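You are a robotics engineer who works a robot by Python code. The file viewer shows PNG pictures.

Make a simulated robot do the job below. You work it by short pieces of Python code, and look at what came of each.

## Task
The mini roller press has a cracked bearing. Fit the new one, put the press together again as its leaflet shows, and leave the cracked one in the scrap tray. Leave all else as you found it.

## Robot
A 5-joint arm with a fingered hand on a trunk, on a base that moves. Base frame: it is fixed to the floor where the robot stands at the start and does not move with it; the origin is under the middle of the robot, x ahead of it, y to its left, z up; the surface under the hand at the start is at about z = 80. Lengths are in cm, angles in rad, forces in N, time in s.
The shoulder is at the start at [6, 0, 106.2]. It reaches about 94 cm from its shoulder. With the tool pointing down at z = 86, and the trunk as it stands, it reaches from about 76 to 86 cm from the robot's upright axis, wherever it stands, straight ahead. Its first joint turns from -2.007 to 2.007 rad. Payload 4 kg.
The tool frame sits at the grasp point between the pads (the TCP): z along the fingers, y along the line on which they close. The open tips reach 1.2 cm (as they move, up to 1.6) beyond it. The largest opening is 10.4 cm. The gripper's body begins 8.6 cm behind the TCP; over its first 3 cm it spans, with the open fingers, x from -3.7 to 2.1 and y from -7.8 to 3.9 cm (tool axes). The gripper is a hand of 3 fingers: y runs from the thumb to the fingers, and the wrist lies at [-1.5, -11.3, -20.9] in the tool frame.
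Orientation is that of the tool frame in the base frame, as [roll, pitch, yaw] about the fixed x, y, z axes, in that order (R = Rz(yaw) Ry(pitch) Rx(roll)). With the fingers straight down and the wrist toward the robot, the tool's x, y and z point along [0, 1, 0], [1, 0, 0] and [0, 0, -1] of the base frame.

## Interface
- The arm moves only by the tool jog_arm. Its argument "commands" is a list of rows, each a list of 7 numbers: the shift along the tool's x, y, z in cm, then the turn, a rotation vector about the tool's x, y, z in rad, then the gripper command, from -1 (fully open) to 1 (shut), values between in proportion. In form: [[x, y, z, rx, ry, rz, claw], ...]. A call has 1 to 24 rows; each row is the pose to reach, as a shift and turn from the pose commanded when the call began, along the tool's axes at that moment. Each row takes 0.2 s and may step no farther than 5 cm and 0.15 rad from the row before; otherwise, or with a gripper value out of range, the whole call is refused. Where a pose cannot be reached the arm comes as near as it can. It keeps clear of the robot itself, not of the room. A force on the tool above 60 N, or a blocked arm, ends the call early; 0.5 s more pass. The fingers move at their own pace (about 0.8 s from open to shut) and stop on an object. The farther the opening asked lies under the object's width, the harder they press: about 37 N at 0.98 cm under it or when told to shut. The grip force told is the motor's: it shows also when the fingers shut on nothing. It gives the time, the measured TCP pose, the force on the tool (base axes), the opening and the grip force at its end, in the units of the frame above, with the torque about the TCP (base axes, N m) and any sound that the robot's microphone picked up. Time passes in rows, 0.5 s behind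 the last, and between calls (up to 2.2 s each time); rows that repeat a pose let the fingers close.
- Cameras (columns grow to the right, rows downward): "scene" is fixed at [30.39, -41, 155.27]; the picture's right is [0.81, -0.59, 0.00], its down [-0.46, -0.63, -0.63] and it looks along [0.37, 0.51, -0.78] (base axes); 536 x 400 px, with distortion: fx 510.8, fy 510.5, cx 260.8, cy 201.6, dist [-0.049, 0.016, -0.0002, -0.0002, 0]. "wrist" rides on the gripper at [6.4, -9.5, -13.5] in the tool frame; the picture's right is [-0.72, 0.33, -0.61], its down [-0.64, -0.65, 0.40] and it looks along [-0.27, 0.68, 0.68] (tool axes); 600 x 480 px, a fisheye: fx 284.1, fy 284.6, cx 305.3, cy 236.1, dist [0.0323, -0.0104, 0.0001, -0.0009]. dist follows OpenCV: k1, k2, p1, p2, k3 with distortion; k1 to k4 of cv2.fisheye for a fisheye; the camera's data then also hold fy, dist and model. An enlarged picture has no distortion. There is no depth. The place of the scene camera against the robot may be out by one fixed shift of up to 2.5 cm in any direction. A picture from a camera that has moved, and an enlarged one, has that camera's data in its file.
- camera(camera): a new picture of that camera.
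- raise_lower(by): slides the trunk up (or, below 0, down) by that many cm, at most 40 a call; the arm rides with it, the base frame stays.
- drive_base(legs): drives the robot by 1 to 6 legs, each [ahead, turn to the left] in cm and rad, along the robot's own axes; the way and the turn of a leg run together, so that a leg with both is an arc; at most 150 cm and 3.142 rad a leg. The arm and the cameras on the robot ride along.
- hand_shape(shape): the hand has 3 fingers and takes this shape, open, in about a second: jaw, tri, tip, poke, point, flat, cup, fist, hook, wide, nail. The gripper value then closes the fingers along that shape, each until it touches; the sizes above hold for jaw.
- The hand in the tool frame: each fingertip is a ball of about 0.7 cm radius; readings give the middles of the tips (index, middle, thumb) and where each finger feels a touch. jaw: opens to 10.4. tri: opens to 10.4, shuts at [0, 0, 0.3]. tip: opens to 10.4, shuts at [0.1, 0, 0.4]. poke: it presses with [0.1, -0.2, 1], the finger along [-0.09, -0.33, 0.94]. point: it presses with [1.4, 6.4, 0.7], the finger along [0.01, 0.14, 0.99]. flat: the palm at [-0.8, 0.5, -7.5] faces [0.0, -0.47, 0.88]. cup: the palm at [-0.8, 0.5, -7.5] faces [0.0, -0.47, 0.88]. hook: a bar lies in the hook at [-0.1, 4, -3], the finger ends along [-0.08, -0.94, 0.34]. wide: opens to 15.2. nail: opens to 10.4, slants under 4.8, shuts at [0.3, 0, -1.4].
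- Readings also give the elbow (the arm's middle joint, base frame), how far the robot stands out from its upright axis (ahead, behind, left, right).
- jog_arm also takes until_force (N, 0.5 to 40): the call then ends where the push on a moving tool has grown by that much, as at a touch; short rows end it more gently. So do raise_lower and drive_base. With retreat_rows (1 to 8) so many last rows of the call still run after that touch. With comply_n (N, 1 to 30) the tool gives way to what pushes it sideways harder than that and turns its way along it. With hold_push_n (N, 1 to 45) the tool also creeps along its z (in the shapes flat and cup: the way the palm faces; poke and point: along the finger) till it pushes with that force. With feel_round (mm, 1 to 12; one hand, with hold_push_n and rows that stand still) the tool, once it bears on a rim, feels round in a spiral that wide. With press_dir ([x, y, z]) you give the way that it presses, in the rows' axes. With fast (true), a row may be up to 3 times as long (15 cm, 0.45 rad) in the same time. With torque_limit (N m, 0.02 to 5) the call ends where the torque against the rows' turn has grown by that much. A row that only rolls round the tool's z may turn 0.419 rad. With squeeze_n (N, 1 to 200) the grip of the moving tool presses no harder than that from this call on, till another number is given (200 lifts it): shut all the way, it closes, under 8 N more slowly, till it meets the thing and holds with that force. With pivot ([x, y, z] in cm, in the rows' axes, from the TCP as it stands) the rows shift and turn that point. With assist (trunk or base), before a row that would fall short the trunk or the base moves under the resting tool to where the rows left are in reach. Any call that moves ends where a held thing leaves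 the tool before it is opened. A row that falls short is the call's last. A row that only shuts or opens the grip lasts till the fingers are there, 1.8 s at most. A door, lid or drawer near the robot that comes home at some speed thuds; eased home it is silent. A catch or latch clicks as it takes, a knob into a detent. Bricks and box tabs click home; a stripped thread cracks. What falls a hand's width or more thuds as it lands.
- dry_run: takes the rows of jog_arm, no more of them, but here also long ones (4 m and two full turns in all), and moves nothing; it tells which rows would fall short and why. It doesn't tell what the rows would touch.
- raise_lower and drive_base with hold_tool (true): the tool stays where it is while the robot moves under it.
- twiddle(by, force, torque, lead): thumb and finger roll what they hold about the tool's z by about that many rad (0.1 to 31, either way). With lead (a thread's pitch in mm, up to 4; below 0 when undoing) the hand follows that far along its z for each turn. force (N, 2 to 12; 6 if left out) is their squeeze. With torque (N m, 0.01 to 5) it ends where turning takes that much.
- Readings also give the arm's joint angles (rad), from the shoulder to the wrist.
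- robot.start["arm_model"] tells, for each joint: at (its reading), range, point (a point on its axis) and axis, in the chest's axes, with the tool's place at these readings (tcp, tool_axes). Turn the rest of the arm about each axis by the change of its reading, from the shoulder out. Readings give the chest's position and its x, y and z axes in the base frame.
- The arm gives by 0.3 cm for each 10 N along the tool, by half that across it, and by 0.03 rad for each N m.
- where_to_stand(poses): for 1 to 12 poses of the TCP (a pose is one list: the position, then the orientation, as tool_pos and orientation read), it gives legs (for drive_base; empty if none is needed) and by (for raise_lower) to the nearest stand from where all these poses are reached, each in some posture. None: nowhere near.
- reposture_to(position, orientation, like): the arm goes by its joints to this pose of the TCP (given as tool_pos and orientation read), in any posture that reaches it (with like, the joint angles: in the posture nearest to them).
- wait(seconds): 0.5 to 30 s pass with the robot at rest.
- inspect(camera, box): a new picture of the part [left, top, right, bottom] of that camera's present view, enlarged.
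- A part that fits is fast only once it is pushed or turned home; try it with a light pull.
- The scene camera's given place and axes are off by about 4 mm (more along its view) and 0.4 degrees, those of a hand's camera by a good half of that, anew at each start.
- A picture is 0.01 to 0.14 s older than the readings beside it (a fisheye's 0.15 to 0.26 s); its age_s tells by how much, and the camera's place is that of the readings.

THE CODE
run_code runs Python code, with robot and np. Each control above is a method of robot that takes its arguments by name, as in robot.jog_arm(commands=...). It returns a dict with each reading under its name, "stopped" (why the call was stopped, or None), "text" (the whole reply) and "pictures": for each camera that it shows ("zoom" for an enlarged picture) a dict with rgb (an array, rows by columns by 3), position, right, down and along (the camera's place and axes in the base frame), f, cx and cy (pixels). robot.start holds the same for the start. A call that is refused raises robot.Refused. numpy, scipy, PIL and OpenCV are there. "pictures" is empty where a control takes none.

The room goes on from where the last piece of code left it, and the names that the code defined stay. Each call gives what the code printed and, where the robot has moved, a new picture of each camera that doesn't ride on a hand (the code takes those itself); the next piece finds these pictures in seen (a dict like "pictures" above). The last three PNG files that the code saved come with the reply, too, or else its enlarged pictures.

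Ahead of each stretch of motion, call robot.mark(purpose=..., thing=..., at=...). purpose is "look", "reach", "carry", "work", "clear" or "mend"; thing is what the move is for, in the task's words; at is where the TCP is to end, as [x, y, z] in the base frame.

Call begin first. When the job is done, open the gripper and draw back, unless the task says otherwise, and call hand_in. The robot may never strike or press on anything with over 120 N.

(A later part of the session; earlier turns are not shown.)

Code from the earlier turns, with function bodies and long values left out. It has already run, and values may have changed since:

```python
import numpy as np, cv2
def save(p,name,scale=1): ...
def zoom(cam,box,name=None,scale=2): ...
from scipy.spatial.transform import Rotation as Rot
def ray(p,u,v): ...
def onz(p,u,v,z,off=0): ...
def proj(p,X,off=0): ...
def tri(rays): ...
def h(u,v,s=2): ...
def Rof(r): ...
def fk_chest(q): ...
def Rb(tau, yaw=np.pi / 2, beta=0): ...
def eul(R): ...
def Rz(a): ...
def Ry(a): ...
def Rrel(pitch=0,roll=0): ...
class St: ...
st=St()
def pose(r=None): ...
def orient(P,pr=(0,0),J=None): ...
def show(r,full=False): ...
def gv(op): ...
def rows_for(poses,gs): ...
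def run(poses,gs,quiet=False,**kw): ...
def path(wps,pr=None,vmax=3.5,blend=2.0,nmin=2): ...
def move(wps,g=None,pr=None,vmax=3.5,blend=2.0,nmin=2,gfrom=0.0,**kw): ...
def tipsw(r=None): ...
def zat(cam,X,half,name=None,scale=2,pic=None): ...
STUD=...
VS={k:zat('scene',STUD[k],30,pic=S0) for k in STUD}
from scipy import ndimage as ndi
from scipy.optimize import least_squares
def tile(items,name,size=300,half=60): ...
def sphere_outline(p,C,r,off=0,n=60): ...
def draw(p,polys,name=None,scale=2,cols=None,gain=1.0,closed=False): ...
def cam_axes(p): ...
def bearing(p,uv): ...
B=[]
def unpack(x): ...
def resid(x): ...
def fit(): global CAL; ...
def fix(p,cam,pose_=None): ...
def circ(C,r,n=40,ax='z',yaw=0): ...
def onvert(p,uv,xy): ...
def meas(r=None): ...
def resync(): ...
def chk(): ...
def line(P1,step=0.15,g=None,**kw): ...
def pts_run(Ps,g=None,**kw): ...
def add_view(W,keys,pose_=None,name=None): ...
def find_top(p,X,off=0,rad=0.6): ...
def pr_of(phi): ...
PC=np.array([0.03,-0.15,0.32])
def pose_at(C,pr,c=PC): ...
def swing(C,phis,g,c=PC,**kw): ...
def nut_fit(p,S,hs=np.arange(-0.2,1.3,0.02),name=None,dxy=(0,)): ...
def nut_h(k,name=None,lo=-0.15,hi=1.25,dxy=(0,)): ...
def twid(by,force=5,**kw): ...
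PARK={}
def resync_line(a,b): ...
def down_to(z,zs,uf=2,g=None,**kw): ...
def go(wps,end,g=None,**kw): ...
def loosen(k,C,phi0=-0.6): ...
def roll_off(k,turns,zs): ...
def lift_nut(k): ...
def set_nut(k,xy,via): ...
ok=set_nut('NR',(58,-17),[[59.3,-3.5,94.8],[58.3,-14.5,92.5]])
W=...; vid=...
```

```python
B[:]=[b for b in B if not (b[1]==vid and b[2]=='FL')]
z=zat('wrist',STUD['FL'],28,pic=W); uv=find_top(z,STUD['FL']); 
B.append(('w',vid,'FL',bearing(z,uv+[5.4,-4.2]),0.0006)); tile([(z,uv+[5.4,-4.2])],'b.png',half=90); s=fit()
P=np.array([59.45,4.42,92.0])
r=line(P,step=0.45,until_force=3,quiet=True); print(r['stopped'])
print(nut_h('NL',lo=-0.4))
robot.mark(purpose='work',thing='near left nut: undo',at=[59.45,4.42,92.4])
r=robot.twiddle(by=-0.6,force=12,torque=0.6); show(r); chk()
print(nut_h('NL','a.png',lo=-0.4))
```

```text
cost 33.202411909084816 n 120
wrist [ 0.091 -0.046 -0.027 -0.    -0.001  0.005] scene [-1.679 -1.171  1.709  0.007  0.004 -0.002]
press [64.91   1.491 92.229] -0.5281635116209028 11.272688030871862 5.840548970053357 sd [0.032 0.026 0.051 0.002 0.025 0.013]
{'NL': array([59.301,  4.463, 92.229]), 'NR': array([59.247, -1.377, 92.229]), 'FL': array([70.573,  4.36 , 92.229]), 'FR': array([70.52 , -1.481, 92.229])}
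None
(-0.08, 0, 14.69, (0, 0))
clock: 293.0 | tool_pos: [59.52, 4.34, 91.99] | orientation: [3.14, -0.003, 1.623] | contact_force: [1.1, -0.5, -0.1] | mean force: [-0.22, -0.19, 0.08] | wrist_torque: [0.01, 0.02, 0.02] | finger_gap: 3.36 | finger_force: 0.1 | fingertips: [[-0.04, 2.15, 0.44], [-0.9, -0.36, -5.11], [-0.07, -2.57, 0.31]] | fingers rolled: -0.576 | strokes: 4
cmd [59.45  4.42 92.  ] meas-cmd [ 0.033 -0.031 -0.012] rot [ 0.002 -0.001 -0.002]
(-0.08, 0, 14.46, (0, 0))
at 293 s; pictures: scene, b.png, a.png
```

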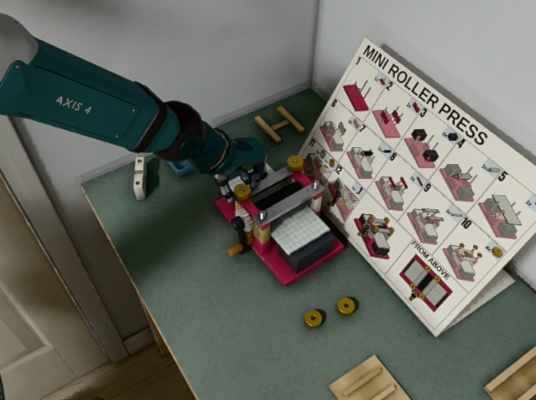

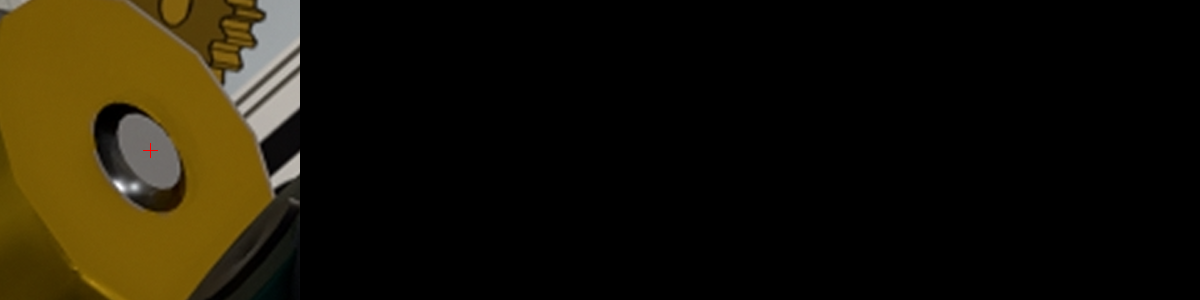

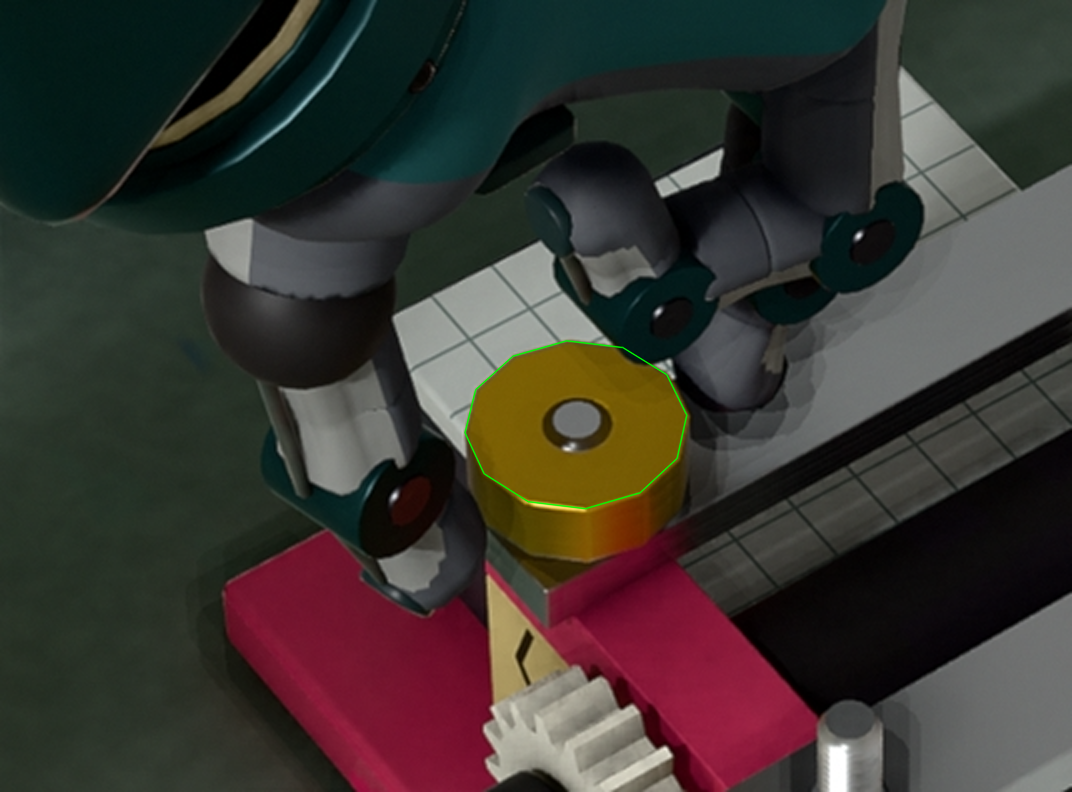

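```python
def nut_fine(p,S,h0,a0):
    from scipy.optimize import minimize
    im=p['rgb'].astype(np.float32); g=cv2.GaussianBlur(im,(0,0),1.0)
    gx=cv2.Sobel(g,cv2.CV_32F,1,0); gy=cv2.Sobel(g,cv2.CV_32F,0,1); t=np.linspace(0.05,0.95,14)
    def sc(x):
        an=np.radians(x[0])+np.arange(13)*np.pi/6
        V=proj(p,S+np.stack([x[2]+x[3]*np.cos(an),x[3]*np.sin(an),0*an+x[1]],1))
        d=V[1:]-V[:-1]; n=np.stack([-d[:,1],d[:,0]],1); n/=np.linalg.norm(n,axis=1)[:,None]
        q=V[:-1,None]+t[None,:,None]*d[:,None]
        sx=np.stack([ndi.map_coordinates(gx[...,c],[q[...,1],q[...,0]],order=1) for c in range(3)],-1)
        sy=np.stack([ndi.map_coordinates(gy[...,c],[q[...,1],q[...,0]],order=1) for c in range(3)],-1)
        return -np.sqrt(np.linalg.norm(sx*n[:,None,0:1]+sy*n[:,None,1:2],axis=2)).mean()
    x0=np.array([a0,h0,0,1.39]); sim=np.vstack([x0,x0+np.diag([1.5,0.02,0.02,0.015])])
    return minimize(sc,x0,method='Nelder-Mead',options=dict(initial_simplex=sim,xatol=1e-3)).x
for k in STUD: print(k,nut_fine(fix(VS[k],'scene'),STUD[k],-0.08,0))
print('now',nut_fine(fix(zat('scene',STUD['NL'],30),'scene'),STUD['NL'],-0.08,0))
```

```text
NL [-0.034 -0.098  0.011  1.416]
NR [-0.549 -0.079 -0.001  1.422]
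FL [-0.987 -0.06  -0.005  1.423]
FR [-0.673 -0.051 -0.014  1.424]
now [-0.309 -0.074  0.016  1.399]
at 293 s; pictures: 221_zoom.png
```

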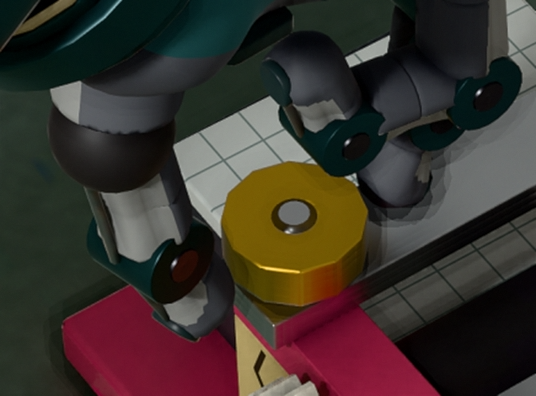

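```python
def swing2(C,phis,shifts,g,**kw):
    poses=[]
    for p,sft in zip(phis,shifts):
        P,R=pose_at(C,pr_of(p)); y=R[:,1]; left=np.array([-y[1],y[0],0])
        poses.append(pose_at(np.array(C)+sft*left,pr_of(p)))
    r=robot.jog_arm(commands=rows_for(poses,[g]*len(poses)),**kw); show(r); st.g=g
    if r['stopped']:
        P,R=meas(); e=[np.linalg.norm(Rot.from_matrix(q[1].T@R).as_rotvec()) for q in poses]; i=int(np.argmin(e))
    else: i=len(poses)-1
    st.P,st.R=poses[i]; st.phi=phis[i]; st.pr=pr_of(phis[i])
    return r
C=np.array([59.30,4.44,91.64])
r=swing(C,[0]*5,1.0,squeeze_n=33)
ph=np.linspace(0,0.48,9)[1:]
r=swing2(C,list(ph),list(ph/0.48*0.25),1.0); chk()
print(nut_h('NL','a.png',lo=-0.4))
```

```text
clock: 294.7 | tool_pos: [59.37, 4.74, 91.96] | orientation: [3.141, 0.0, 1.629] | contact_force: [-1.9, 9.0, -1.0] | mean force: [-1.59, 7.26, -0.28] | wrist_torque: [0.04, 0.02, 0.1] | finger_gap: 2.01 | finger_force: 32.8 | fingertips: [[0.14, 1.41, 0.29], [-0.8, -0.36, -5.59], [-0.22, -1.97, 0.14]] | touch: [[0.09, 1.08, 0.26], -, [-0.34, -1.53, 0.16]] | joints allow a turn about the tool's z of: [0.0, 0.0]
clock: 296.9 | tool_pos: [59.16, 5.33, 91.92] | orientation: [-3.138, 0.398, 2.159] | contact_force: [-3.8, 14.0, -0.3] | wrist_torque: [0.07, 0.06, 0.09] | finger_gap: 1.77 | finger_force: 32.6 | fingertips: [[-0.02, 1.11, 0.2], [-0.9, -0.16, -5.91], [1.05, -0.81, -0.08]] | touch: [[-0.13, 0.87, 0.42], -, [0.62, -0.65, 0.26]] | joints allow a turn about the tool's z of: [0.0, 0.0]
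cmd [59.234  4.813 91.946] meas-cmd [-0.135  0.412  0.015] rot [0.004 0.004 0.001]
(-0.06, 0, 12.42, (0, 0))
at 297 s; pictures: scene, a.png
```

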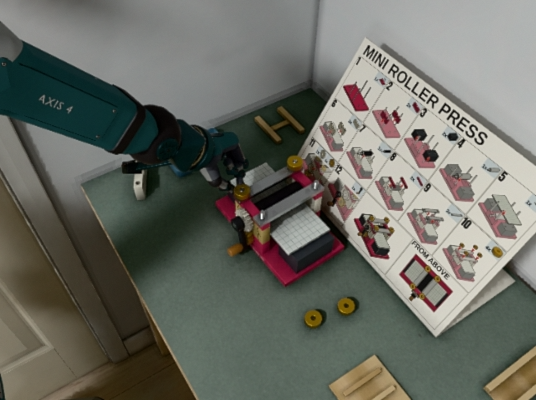

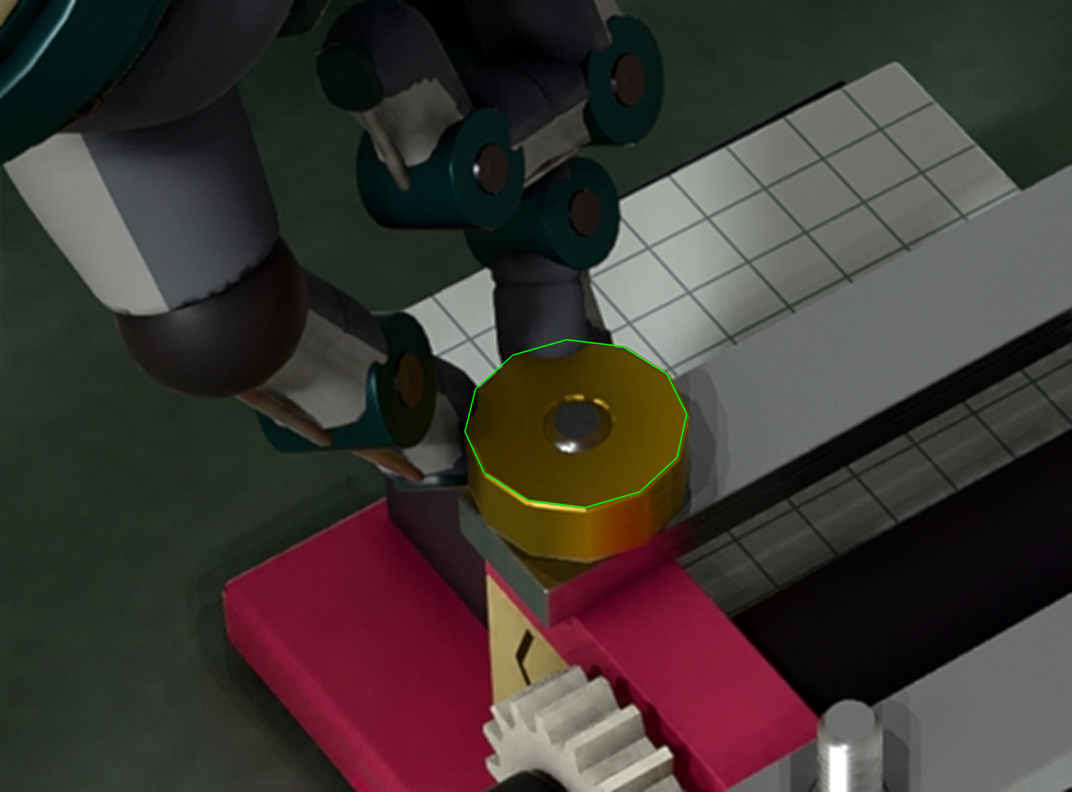

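```python
robot.mark(purpose='mend',thing='near left nut: take a new grip',at=[59.45,4.2,92.0])
C=np.array([59.30,4.20,91.64])
poses=[(st.P.copy(),st.R.copy())]*2+[pose_at(C+[0,dy,0.05],pr_of(p)) for dy,p in ((0.35,0.42),(0.25,0.31),(0.15,0.19),(0.1,0.07),(0.05,-0.04),(0,-0.12),(0,-0.15))]
r=run(poses,[gv(4.0)]*len(poses),squeeze_n=24); st.pr=pr_of(-0.15)
robot.mark(purpose='work',thing='near left nut: undo',at=[59.45,4.42,92.4])
r=swing(C,[-0.15]*4,1.0,squeeze_n=24); chk()
r=swing(C,list(np.linspace(-0.15,0.3,8)[1:]),1.0,squeeze_n=30); chk()
print(nut_h('NL','a.png',lo=-0.4))
```

```text
Traceback (most recent call last):
  File "code40", line 5, in <module>
    r=run(poses,[gv(4.0)]*len(poses),squeeze_n=24); st.pr=pr_of(-0.15)
  File "code12", line 32, in run
    r=robot.jog_arm(commands=rows_for(poses,gs),**kw)
Refused: row 4 steps farther than a row can; nothing moved
at 297 s; pictures: scene
```

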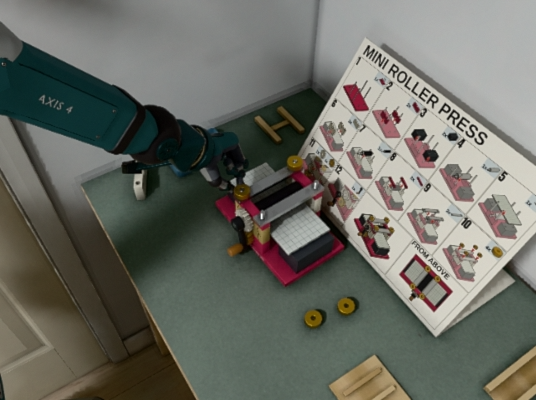

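```python
robot.mark(purpose='mend',thing='near left nut: take a new grip',at=[59.45,4.2,92.0])
ph=np.linspace(0.48,-0.15,9)[1:]
poses=[(st.P.copy(),st.R.copy())]*2+[pose_at(C+[0,dy,0.05],pr_of(p)) for dy,p in zip(np.linspace(0.4,0,8),ph)]
r=run(poses,[gv(4.0)]*len(poses),squeeze_n=24); st.pr=pr_of(-0.15)
robot.mark(purpose='work',thing='near left nut: undo',at=[59.45,4.42,92.4])
r=swing(C,[-0.15]*4,1.0,squeeze_n=24); chk()
r=swing(C,list(np.linspace(-0.15,0.3,8)[1:]),1.0,squeeze_n=30); chk()
print(nut_h('NL','a.png',lo=-0.4))
```

```text
clock: 301.0 | tool_pos: [59.49, 4.06, 92.22] | orientation: [-3.137, -0.116, 1.452] | contact_force: [0.1, -0.5, -0.1] | wrist_torque: [0.02, 0.02, 0.01] | finger_gap: 4.19 | finger_force: 0.2 | fingertips: [[0.04, 2.72, 0.39], [-0.85, -0.32, -4.86], [-0.01, -2.8, 0.32]] | joints allow a turn about the tool's z of: [0.0, 0.0]
clock: 303.3 | tool_pos: [59.45, 4.1, 92.04] | orientation: [-3.138, -0.116, 1.453] | contact_force: [-0.7, -0.5, 0.4] | mean force: [-0.35, -0.92, 0.59] | wrist_torque: [0.0, 0.01, -0.01] | finger_gap: 1.99 | finger_force: 15.6 | fingertips: [[0.07, 1.56, 0.42], [-0.87, -0.28, -5.69], [0.0, -2.04, 0.3]] | touch: [[0.11, 1.11, 0.42], -, [0.05, -1.62, 0.35]] | joints allow a turn about the tool's z of: [0.0, 0.0]
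cmd [59.442  4.117 91.954] meas-cmd [0.028 0.009 0.077] rot [ 0.002  0.003 -0.004]
clock: 305.2 | tool_pos: [59.43, 3.67, 92.0] | orientation: [3.138, 0.232, 1.933] | contact_force: [2.0, -13.3, 2.0] | wrist_torque: [-0.03, -0.01, -0.27] | finger_gap: 1.64 | finger_force: 30.0 | fingertips: [[0.07, 1.56, 0.42], [-0.9, -0.27, -5.92], [0.46, -1.72, 0.16]] | touch: [[0.19, 1.3, 0.3], -, [0.48, -1.37, 0.19]] | joints allow a turn about the tool's z of: [0.0, 0.0]
cmd [59.423  4.298 91.958] meas-cmd [ 0.065 -0.484  0.052] rot [ 0.005 -0.002 -0.015]
(-0.08, 28, 10.19, (0, 0))
at 306 s; pictures: scene, a.png
```

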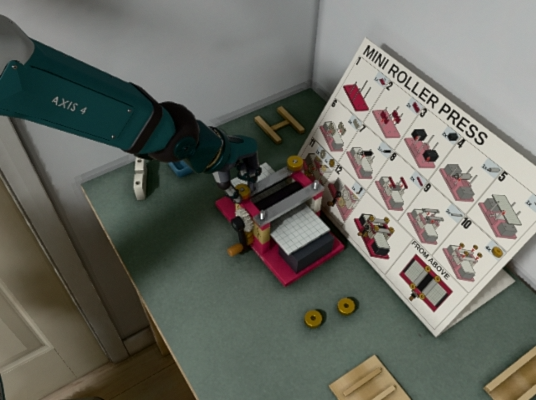

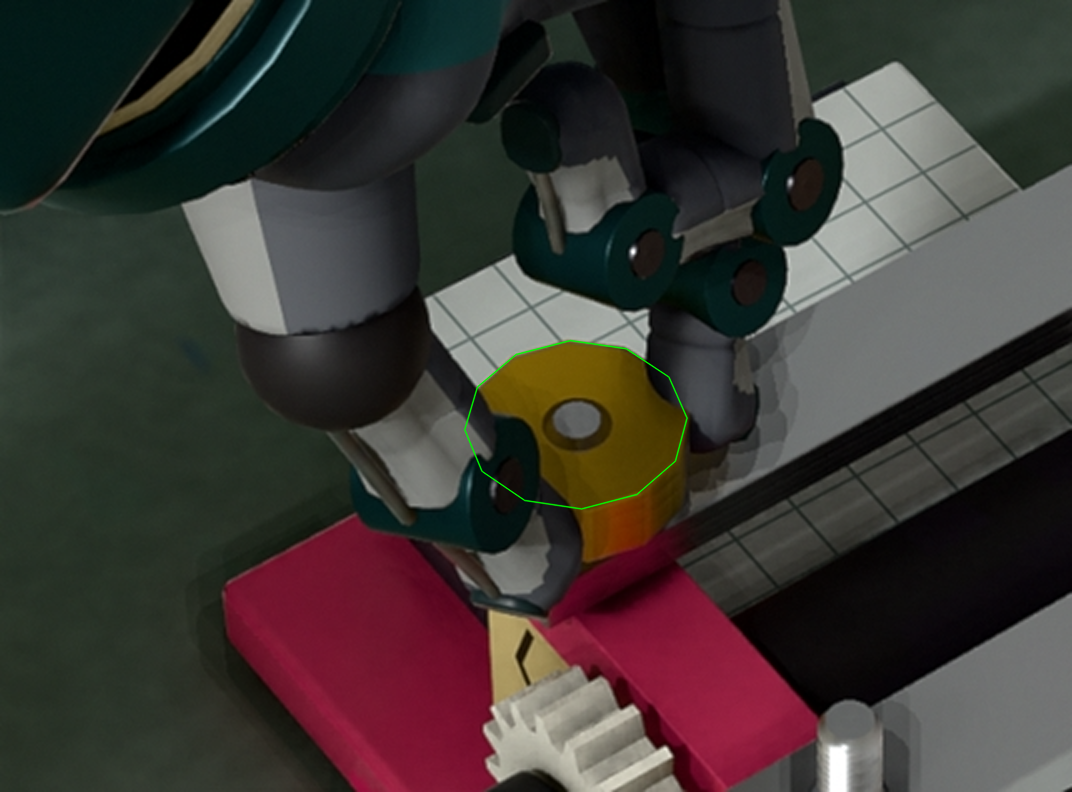

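```python
r=swing2(C,[0.33,0.36,0.39,0.42],[0.1,0.2,0.3,0.38],1.0,squeeze_n=33); chk()
print(nut_h('NL','a.png',lo=-0.4))
```

```text
clock: 309.3 | tool_pos: [59.92, 5.18, 92.08] | orientation: [3.134, 0.341, 2.087] | contact_force: [9.1, 8.0, -2.4] | wrist_torque: [0.01, -0.01, -0.01] | finger_gap: 0.64 | finger_force: 33.0 | fingertips: [[0.22, 0.0, 0.04], [-0.9, -0.27, -5.92], [-0.62, 0.81, -0.62]] | touch: [[0.12, 0.03, -0.23], -, -] | joints allow a turn about the tool's z of: [0.0, 0.0] | stopped in row 4: the held thing left the tool; the commanded pose is now the measured one
cmd [59.205  4.675 91.951] meas-cmd [0.688 0.364 0.128] rot [ 0.005 -0.006  0.   ]
(0.3, 22, 6.45, (0, 0))
at 310 s; pictures: scene, a.png
```

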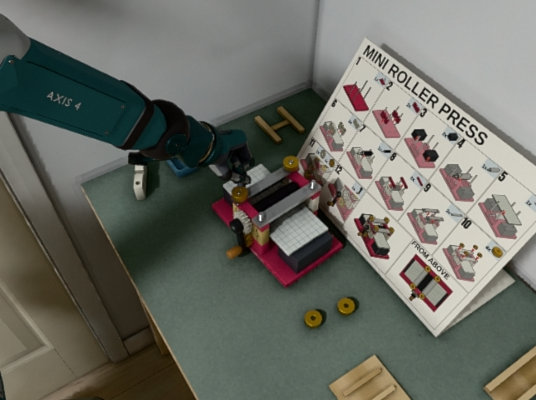

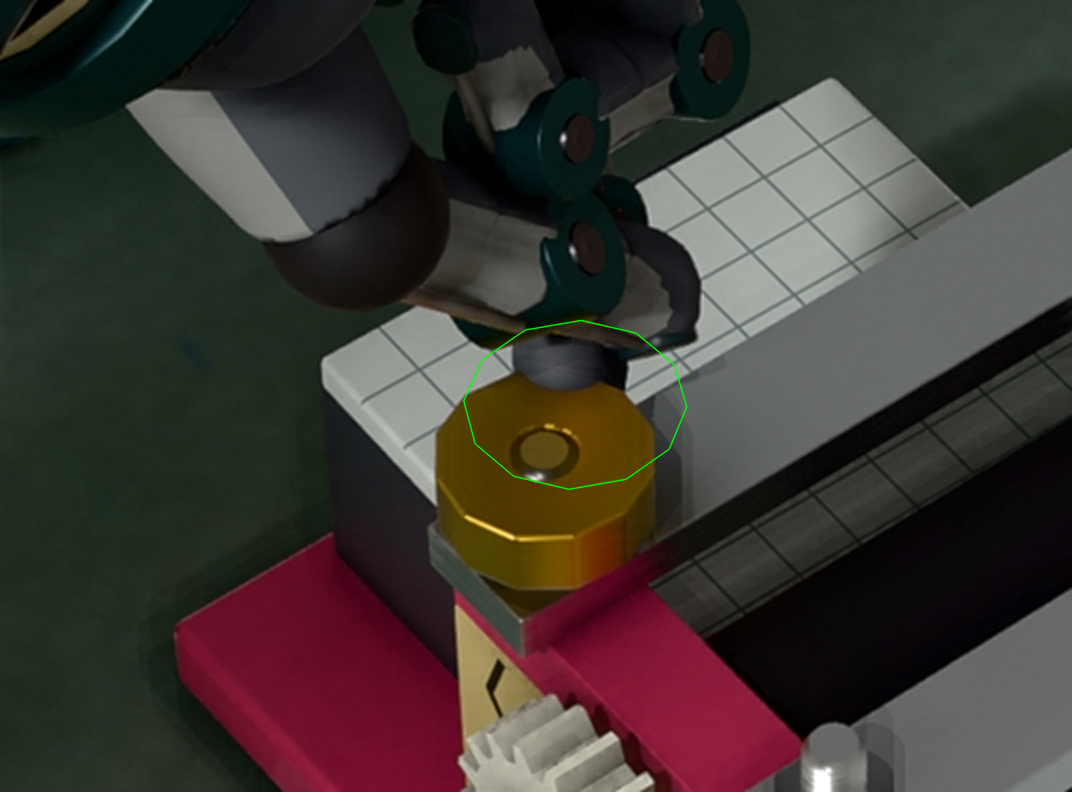

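```python
robot.mark(purpose='mend',thing='near left nut: let go after the slip',at=[59.0,4.35,93.5])
st.P,st.R=meas()
C0=st.P+st.R@PC; C1=np.array([58.85,4.35,93.3])
ph=[0.41,0.38,0.30,0.21,0.12,0.05,0.0]; f=[0.0,0.1,0.3,0.55,0.8,0.95,1]; dz=[0.4,1.0,1.4,1.55,1.55,1.55,1.55]
poses=[pose_at(np.r_[(C0+(C1-C0)*a)[:2],C0[2]+d],pr_of(p)) for p,a,d in zip(ph,f,dz)]
r=run(poses,[gv(3.9)]*len(poses),squeeze_n=10); st.pr=(0.,0.); chk()
W=robot.camera(camera='wrist')['pictures']['wrist']; save(W,'a.png',1.5)
zp=zoom('scene',[210,145,350,290],'b.png')
```

```text
clock: 311.6 | tool_pos: [58.65, 4.23, 93.5] | orientation: [-3.14, -0.001, 1.62] | contact_force: [0.0, 0.5, 0.0] | wrist_torque: [0.03, 0.0, -0.02] | finger_gap: 3.83 | finger_force: 0.0 | fingertips: [[-0.03, 2.68, 0.39], [-0.93, -0.38, -4.67], [0.01, -2.68, 0.31]] | joints allow a turn about the tool's z of: [0.0, 0.0]
cmd [59.001  4.328 93.637] meas-cmd [-0.326 -0.187 -0.097] rot [ 0.001  0.001 -0.005]
at 312 s; pictures: scene, a.png, b.png
```

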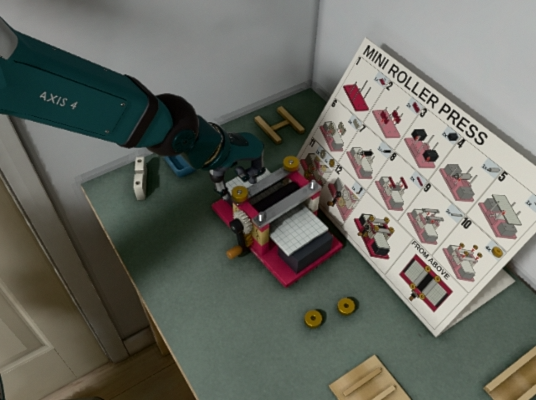

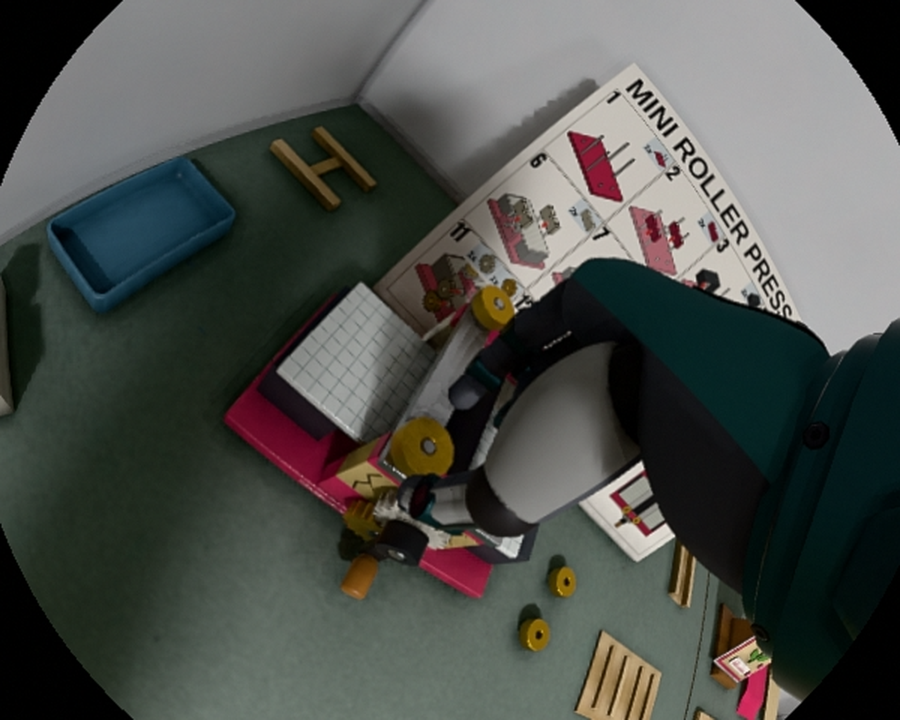

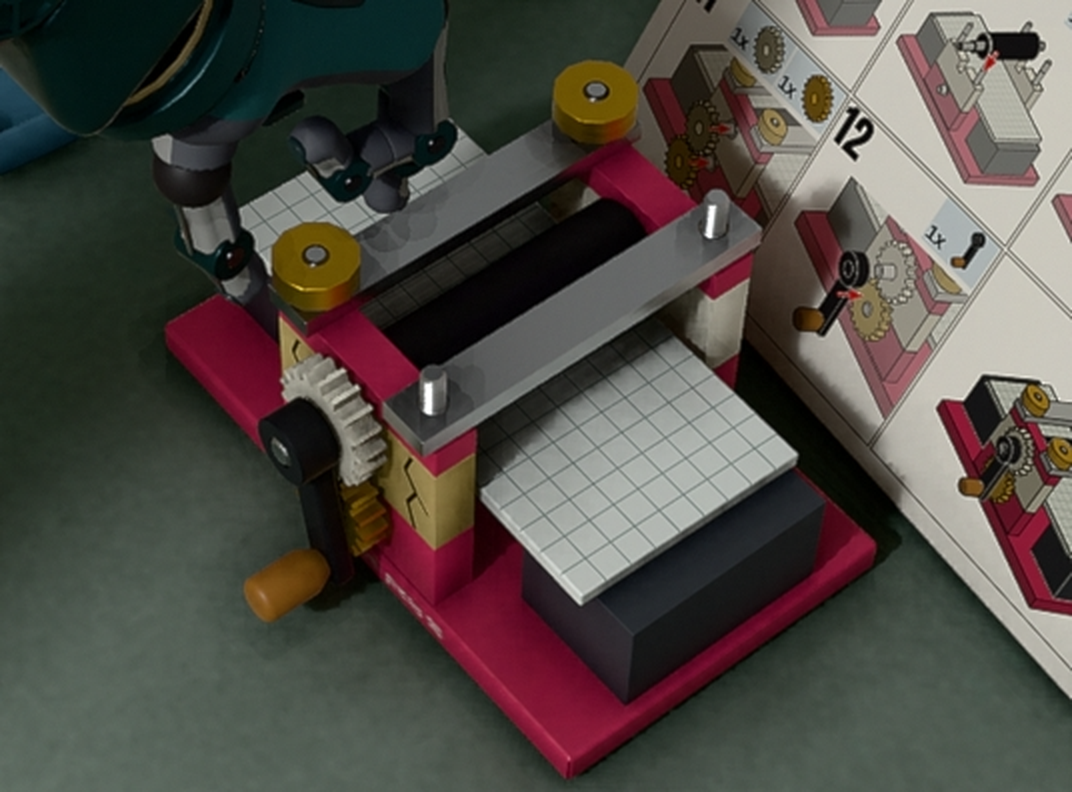

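```python
resync()
ZT=CAL['c'][2]; LX,LY=CAL['lx'],CAL['ly']
SG=dict(NL=(-1,1),NR=(-1,-1),FL=(1,1),FR=(1,-1))
PRESS=dict(c=CAL['c'].copy(),yaw=CAL['yaw']); STUD0={k:v.copy() for k,v in STUD.items()}
def pp(dx,dy,z): 
    v=PRESS['c']+Rz(PRESS['yaw'])@np.array([dx,dy,0.]); v[2]=z; return v
def set_press(pts):
    f=lambda x: np.concatenate([(np.r_[x[:2],0]+Rz(x[2])@np.array([SG[k][0]*LX/2,SG[k][1]*LY/2,0]))[:2]-v[:2] for k,v in pts.items()])
    s=least_squares(f,[*PRESS['c'][:2],PRESS['yaw']]); PRESS['c'][:2]=s.x[:2]; PRESS['yaw']=s.x[2]
    for k in SG: STUD[k]=pp(SG[k][0]*LX/2,SG[k][1]*LY/2,ZT)
    print('press',PRESS['c'],np.degrees(PRESS['yaw']),'res',s.fun); print(STUD)
zpf=fix(zp,'scene')
set_press({k:onz(zpf,*h(*uv),ZT) for k,uv in dict(NL=(315,255),NR=(433,374),FL=(597,90),FR=(716,198)).items()})
Zs={k:fix(zat('scene',STUD[k],20),'scene') for k in STUD}
tile([(Zs[k],proj(Zs[k],STUD[k])[0]) for k in STUD],'a.png',half=35)
Wf=fix(W,'wrist'); zw_={k:fix(zat('wrist',STUD[k],28,pic=W),'wrist') for k in ('NL','FL')}
tile([(zw_[k],proj(zw_[k],STUD[k])[0]) for k in zw_],'b.png',half=90)
print(nut_h('NL',lo=-0.4))
```

```text
press [64.4    1.549 92.229] 1.999275806317542 res [ 0.006  0.007  0.017  0.02  -0.056 -0.009  0.033 -0.017]
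{'NL': array([58.665,  4.271, 92.229]), 'NR': array([58.869, -1.566, 92.229]), 'FL': array([69.931,  4.665, 92.229]), 'FR': array([70.134, -1.172, 92.229])}
(0.0, 12, 14.69, (0, 0))
at 312 s; pictures: a.png, b.png
```

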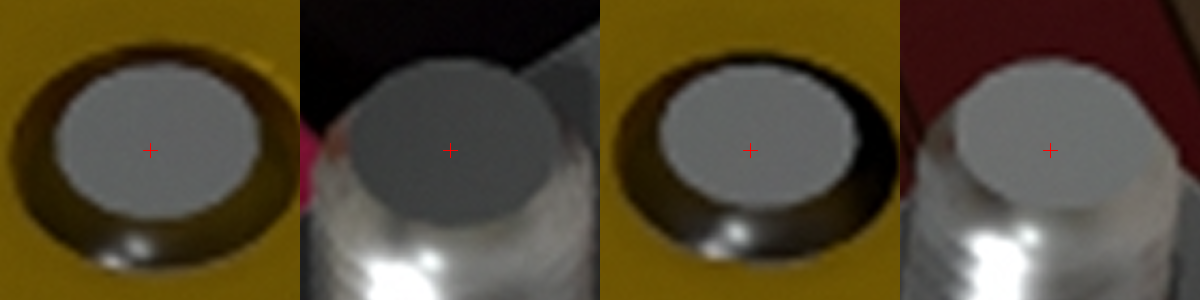

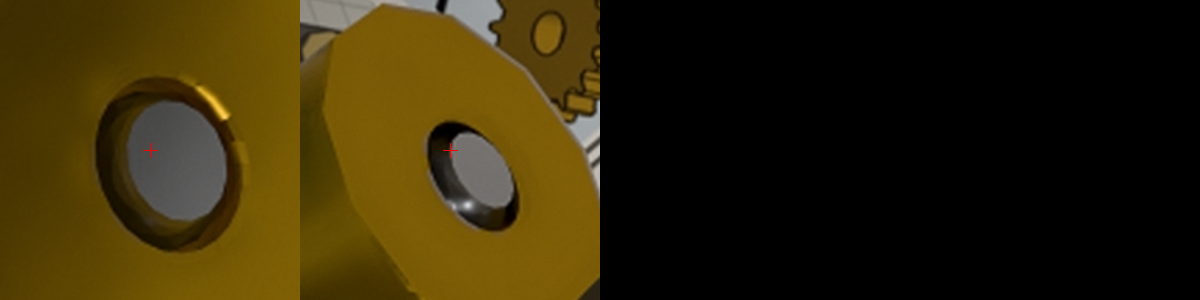

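```python
def nudge(offs,half=35,size=300):
    set_press({k:onz(Zs[k],*(proj(Zs[k],STUD[k])[0]+np.array(o)*2*half/size),ZT) for k,o in offs.items()})
nudge(dict(NL=(7,-10),NR=(4,-9),FL=(8,-14),FR=(2,-16)))
P=np.array([STUD['NL'][0]+0.12,STUD['NL'][1]-0.05,92.0])
robot.mark(purpose='work',thing='near left nut: undo',at=[float(P[0]),float(P[1]),92.35])
r=line(P,step=0.45,g=gv(3.5),until_force=3,quiet=True); print(r['stopped']); chk()
print(nut_h('NL',lo=-0.4))
ok=roll_off('NL',[6.0],[92.0]); print(ok)
zat('scene',STUD['NL'],40,'b.png')
```

```text
press [64.442  1.579 92.229] 2.053267529440857 res [ 0.001  0.004  0.017  0.005 -0.017  0.002 -0.001 -0.011]
{'NL': array([58.705,  4.295, 92.229]), 'NR': array([58.914, -1.542, 92.229]), 'FL': array([69.97 ,  4.699, 92.229]), 'FR': array([70.179, -1.138, 92.229])}
None
cmd [58.825  4.245 92.   ] meas-cmd [0.03  0.068 0.1  ] rot [-0.001  0.001  0.002]
(-0.06, 10, 15.77, (0, 0))
['clock: 337.5', 'contact_force: [-0.1, 0.0, -0.8]', 'finger_gap: 2.84', 'fingers rolled: -5.952', 'strokes: 11'] None
(0.1, 28, 15.19, (0, 0))
True
at 337 s; pictures: scene, b.png
```

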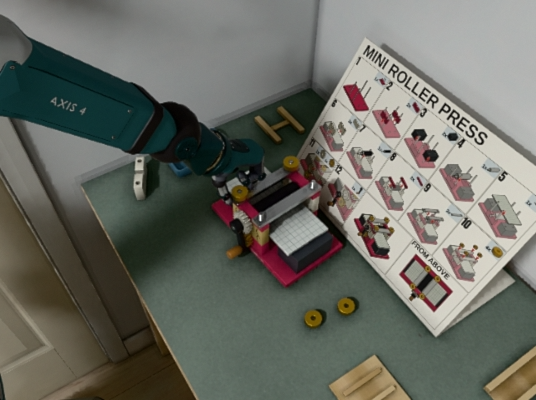

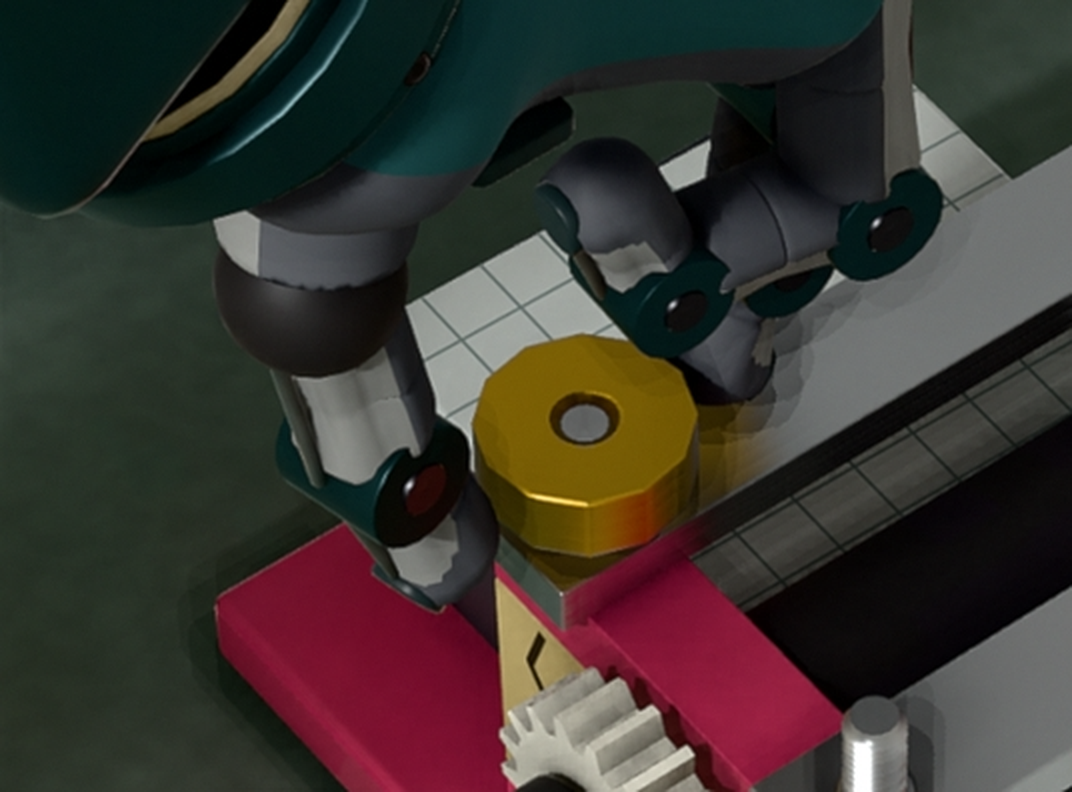

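```python
if roll_off('NL',[6.0,6.0,2.6],[92.12,92.25,92.27]):
    robot.mark(purpose='carry',thing='near left nut',at=[59.5,17.3,81.3])
    if lift_nut('NL'):
        zat('scene',STUD['NL'],40,'a.png')
        if st.last['finger_gap']>2.0:
            ok=set_nut('NL',(59.5,17.3),[[58.9,6.5,94.6],[59.4,15.5,92.0]])
W=robot.camera(camera='wrist')['pictures']['wrist']
zat('wrist',st.P,45,'b.png',1.2,pic=W)
```

```text
['clock: 362.7', 'contact_force: [-1.1, 0.1, -0.1]', 'finger_gap: 2.89', 'fingers rolled: -5.952', 'strokes: 11'] None
(0.26, 26, 14.62, (0, 0))
['clock: 388.0', 'contact_force: [1.3, 0.1, -0.4]', 'finger_gap: 2.76', 'fingers rolled: -5.986', 'strokes: 11'] None
(0.36, 20, 14.85, (0, 0))
['clock: 398.8', 'contact_force: [0.0, 0.3, -0.8]', 'finger_gap: 2.77', 'fingers rolled: -2.199', 'strokes: 4', 'stopped: it turns too hard, or the strokes slip, at about 0.16 N m'] it turns too hard, or the strokes slip, at about 0.16 N m
(0.42, 6, 13.97, (0, 0))
at 399 s; pictures: scene, b.png
```

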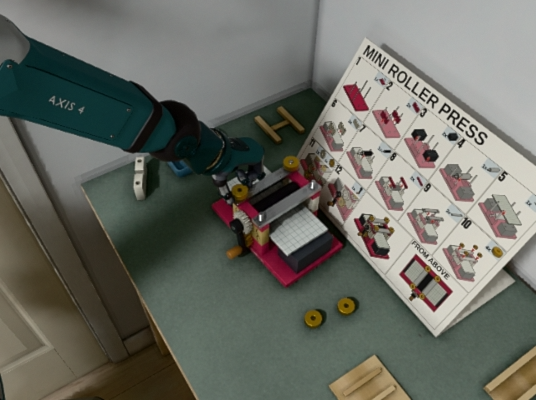

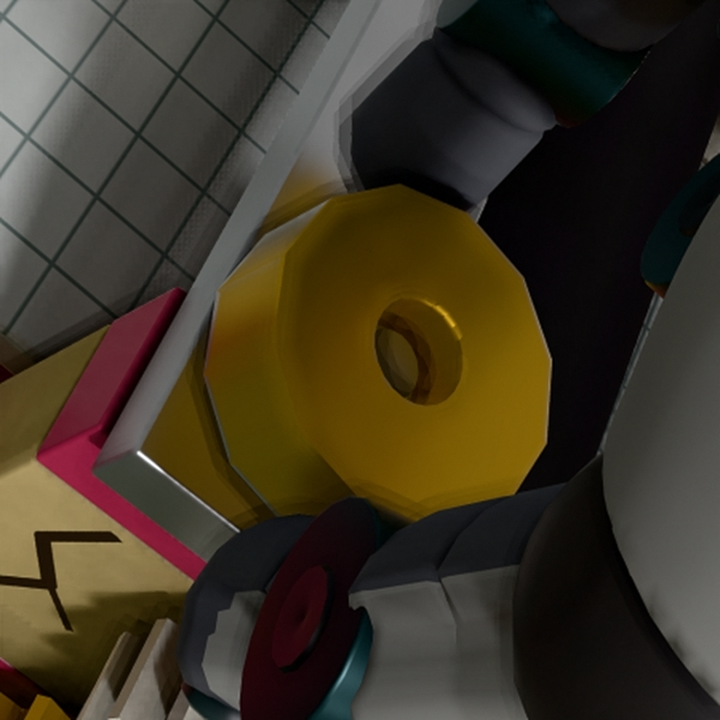

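```python
robot.mark(purpose='carry',thing='near left nut',at=[59.5,17.3,81.3])
ok=lift_nut('NL'); print(ok)
zat('scene',STUD['NL'],40,'a.png')
```

```text
clock: 400.2 | tool_pos: [58.81, 4.33, 92.41] | orientation: [-3.142, -0.001, 1.625] | contact_force: [-2.2, 0.0, -0.7] | mean force: [-1.41, -0.21, 0.21] | wrist_torque: [-0.02, 0.01, -0.03] | finger_gap: 2.12 | finger_force: 6.5 | fingertips: [[0.07, 1.73, 0.38], [-0.86, -0.25, -5.42], [-0.08, -1.98, 0.27]] | touch: [[-0.03, 1.34, 0.45], -, [-0.15, -1.49, 0.32]] | joints allow a turn about the tool's z of: [0.0, 0.0]
clock: 401.6 | tool_pos: [58.81, 4.48, 92.45] | orientation: [-3.14, 0.001, 1.623] | contact_force: [-0.8, 0.4, -0.3] | wrist_torque: [0.0, 0.01, 0.0] | finger_gap: 2.04 | finger_force: 5.9 | fingertips: [[0.07, 1.73, 0.38], [-0.88, -0.31, -5.77], [-0.08, -1.98, 0.27]] | touch: [[-0.08, 1.25, 0.42], -, [-0.26, -1.53, 0.23]] | joints allow a turn about the tool's z of: [0.0, 0.0] | stopped in row 4: the force on the tool changed by as much as was asked; the commanded pose now lies on the row's line, as far along as the tool got
False
at 402 s; pictures: scene, a.png
```

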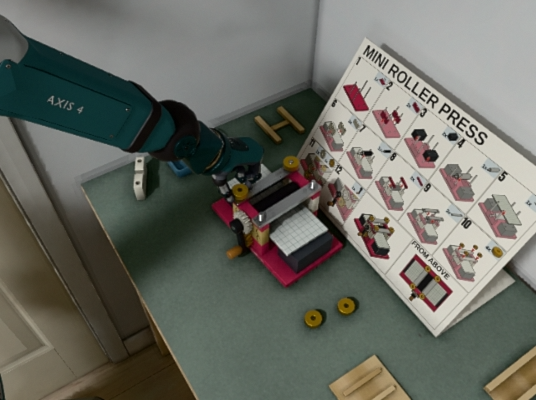

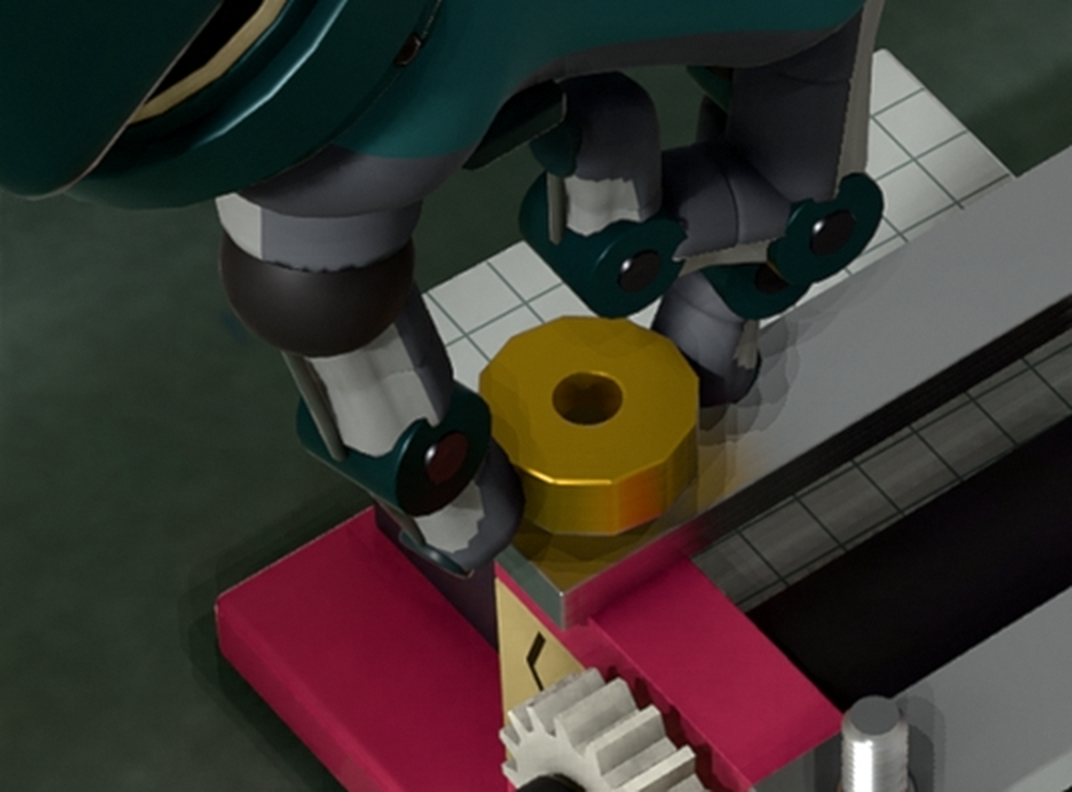

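```python
robot.mark(purpose='work',thing='near left nut: undo',at=list(map(float,st.P)))
r=twid(-2.2,force=6); print(nut_h('NL',lo=-0.3))
robot.mark(purpose='carry',thing='near left nut',at=[59.5,17.3,81.3])
P=st.P.copy(); P[2]=92.3
r=pts_run([P]*3,g=1.0,squeeze_n=6)
r=pts_run([P+[0,0,dz] for dz in (0.12,0.3,0.55,1.0,1.5)],until_force=4)
if r['stopped']: resync_line(P,P+[0,0,1])
zat('scene',STUD['NL'],40,'a.png')
```

```text
['clock: 412.8', 'contact_force: [0.7, -0.2, -0.7]', 'finger_gap: 2.83', 'fingers rolled: -2.217', 'strokes: 5'] None
(0.3, 14, 14.1, (0, 0))
clock: 413.9 | tool_pos: [58.88, 4.21, 92.33] | orientation: [-3.14, 0.001, 1.623] | contact_force: [0.3, 0.3, 0.9] | mean force: [-0.45, 0.74, 0.67] | wrist_torque: [-0.02, 0.0, 0.0] | finger_gap: 1.96 | finger_force: 6.0 | fingertips: [[-0.01, 1.58, 0.37], [-0.85, -0.4, -5.2], [0.04, -2.02, 0.3]] | touch: [[0.08, 1.16, 0.4], -, [0.03, -1.52, 0.29]] | joints allow a turn about the tool's z of: [0.0, 0.0]
clock: 415.5 | tool_pos: [58.8, 4.33, 93.78] | orientation: [-3.14, 0.0, 1.624] | contact_force: [-1.5, -0.1, -0.9] | wrist_torque: [-0.01, -0.01, -0.04] | finger_gap: 1.86 | finger_force: 6.4 | fingertips: [[-0.03, 1.65, 0.42], [-0.86, -0.33, -5.86], [0.04, -2.02, 0.3]] | touch: [[0.13, 1.2, 0.45], -, [-0.05, -1.33, 0.3]] | joints allow a turn about the tool's z of: [0.0, 0.0]
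at 416 s; pictures: scene, a.png
```

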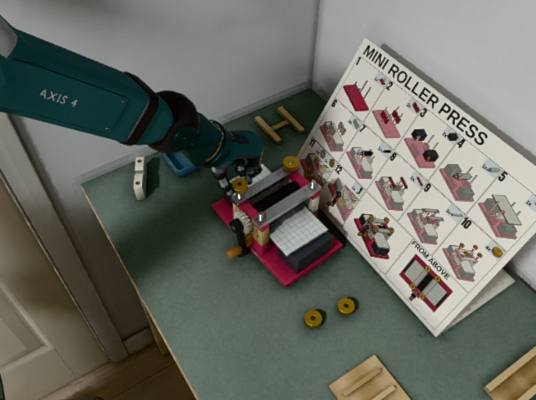

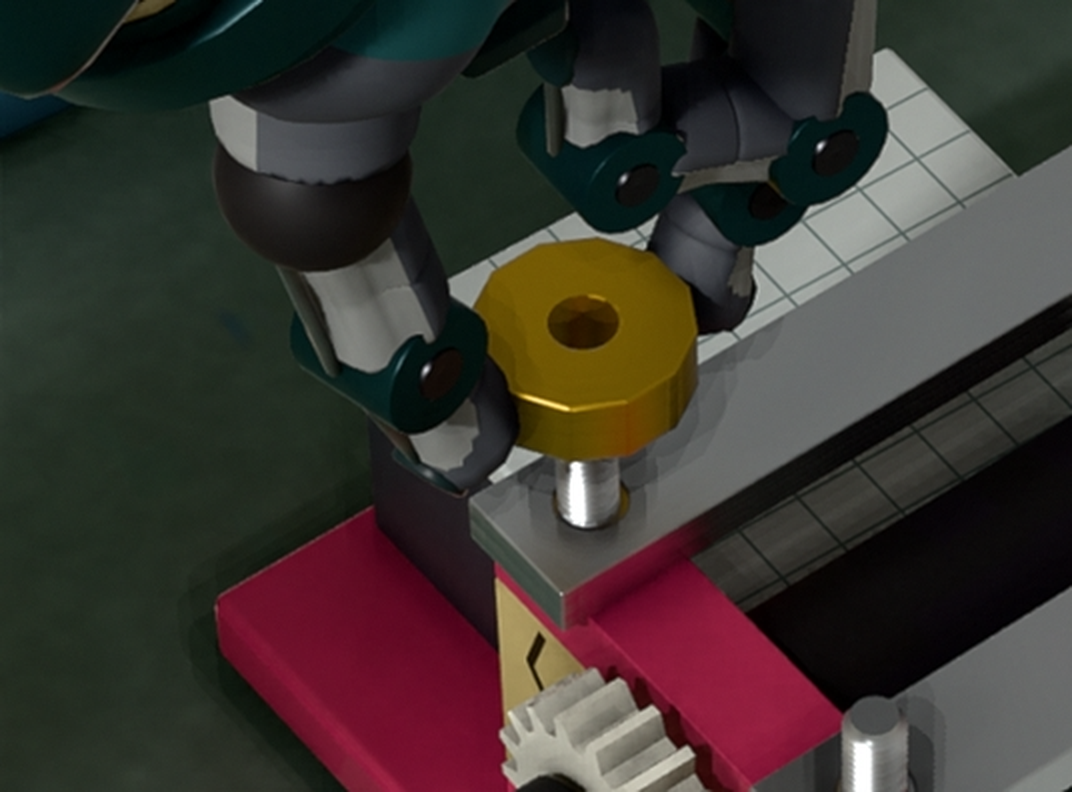

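```python
ok=set_nut('NL',(59.5,17.3),[[58.9,6.5,94.6],[59.4,15.5,92.0]])
if ok:
    k='FL'; C=np.array([STUD[k][0]-0.03,STUD[k][1]-0.1,91.64])
    robot.mark(purpose='reach',thing='far left nut',at=list(map(float,C+[0.15,0,0.3])))
    r=go([[59.5,17.3,88],[65,11,95.5],C+[0,0,4]],(C+[0,0,2.2],-0.38),g=gv(4.0),blend=3); chk()
    W=robot.camera(camera='wrist')['pictures']['wrist']; save(W,'a.png',1.5)
    zw_={k:fix(zat('wrist',STUD[k],28,pic=W),'wrist',meas()) for k in ('FL','FR','NL')}
    tile([(zw_[k],proj(zw_[k],STUD[k])[0]) for k in zw_],'b.png',half=90)
```

```text
clock: 419.5 | tool_pos: [59.55, 17.41, 81.28] | orientation: [-3.138, -0.004, 1.855] | contact_force: [-0.7, 0.4, 0.3] | wrist_torque: [0.03, -0.04, -0.04] | finger_gap: 1.86 | finger_force: 6.0 | fingertips: [[-0.02, 1.57, 0.39], [-0.86, -0.33, -5.86], [0.04, -2.02, 0.3]] | touch: [[0.15, 1.35, 0.48], -, [0.02, -1.42, 0.37]] | joints allow a turn about the tool's z of: [0.0, 0.0] | stopped in row 6: the force on the tool changed by as much as was asked; the commanded pose now lies on the row's line, as far along as the tool got
NL [59.5   17.3   81.353] True
clock: 423.6 | tool_pos: [70.14, 4.54, 94.02] | orientation: [-3.135, -0.304, 1.212] | contact_force: [1.1, 0.5, 0.0] | wrist_torque: [-0.05, 0.02, 0.01] | finger_gap: 3.88 | finger_force: 0.1 | fingertips: [[0.02, 2.73, 0.38], [-0.84, -0.39, -4.75], [-0.01, -2.75, 0.29]] | joints allow a turn about the tool's z of: [0.0, 0.0]
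cmd [70.037  4.429 94.136] meas-cmd [ 0.051 -0.037 -0.041] rot [ 0.001  0.007 -0.001]
at 424 s; pictures: scene, a.png, b.png
```

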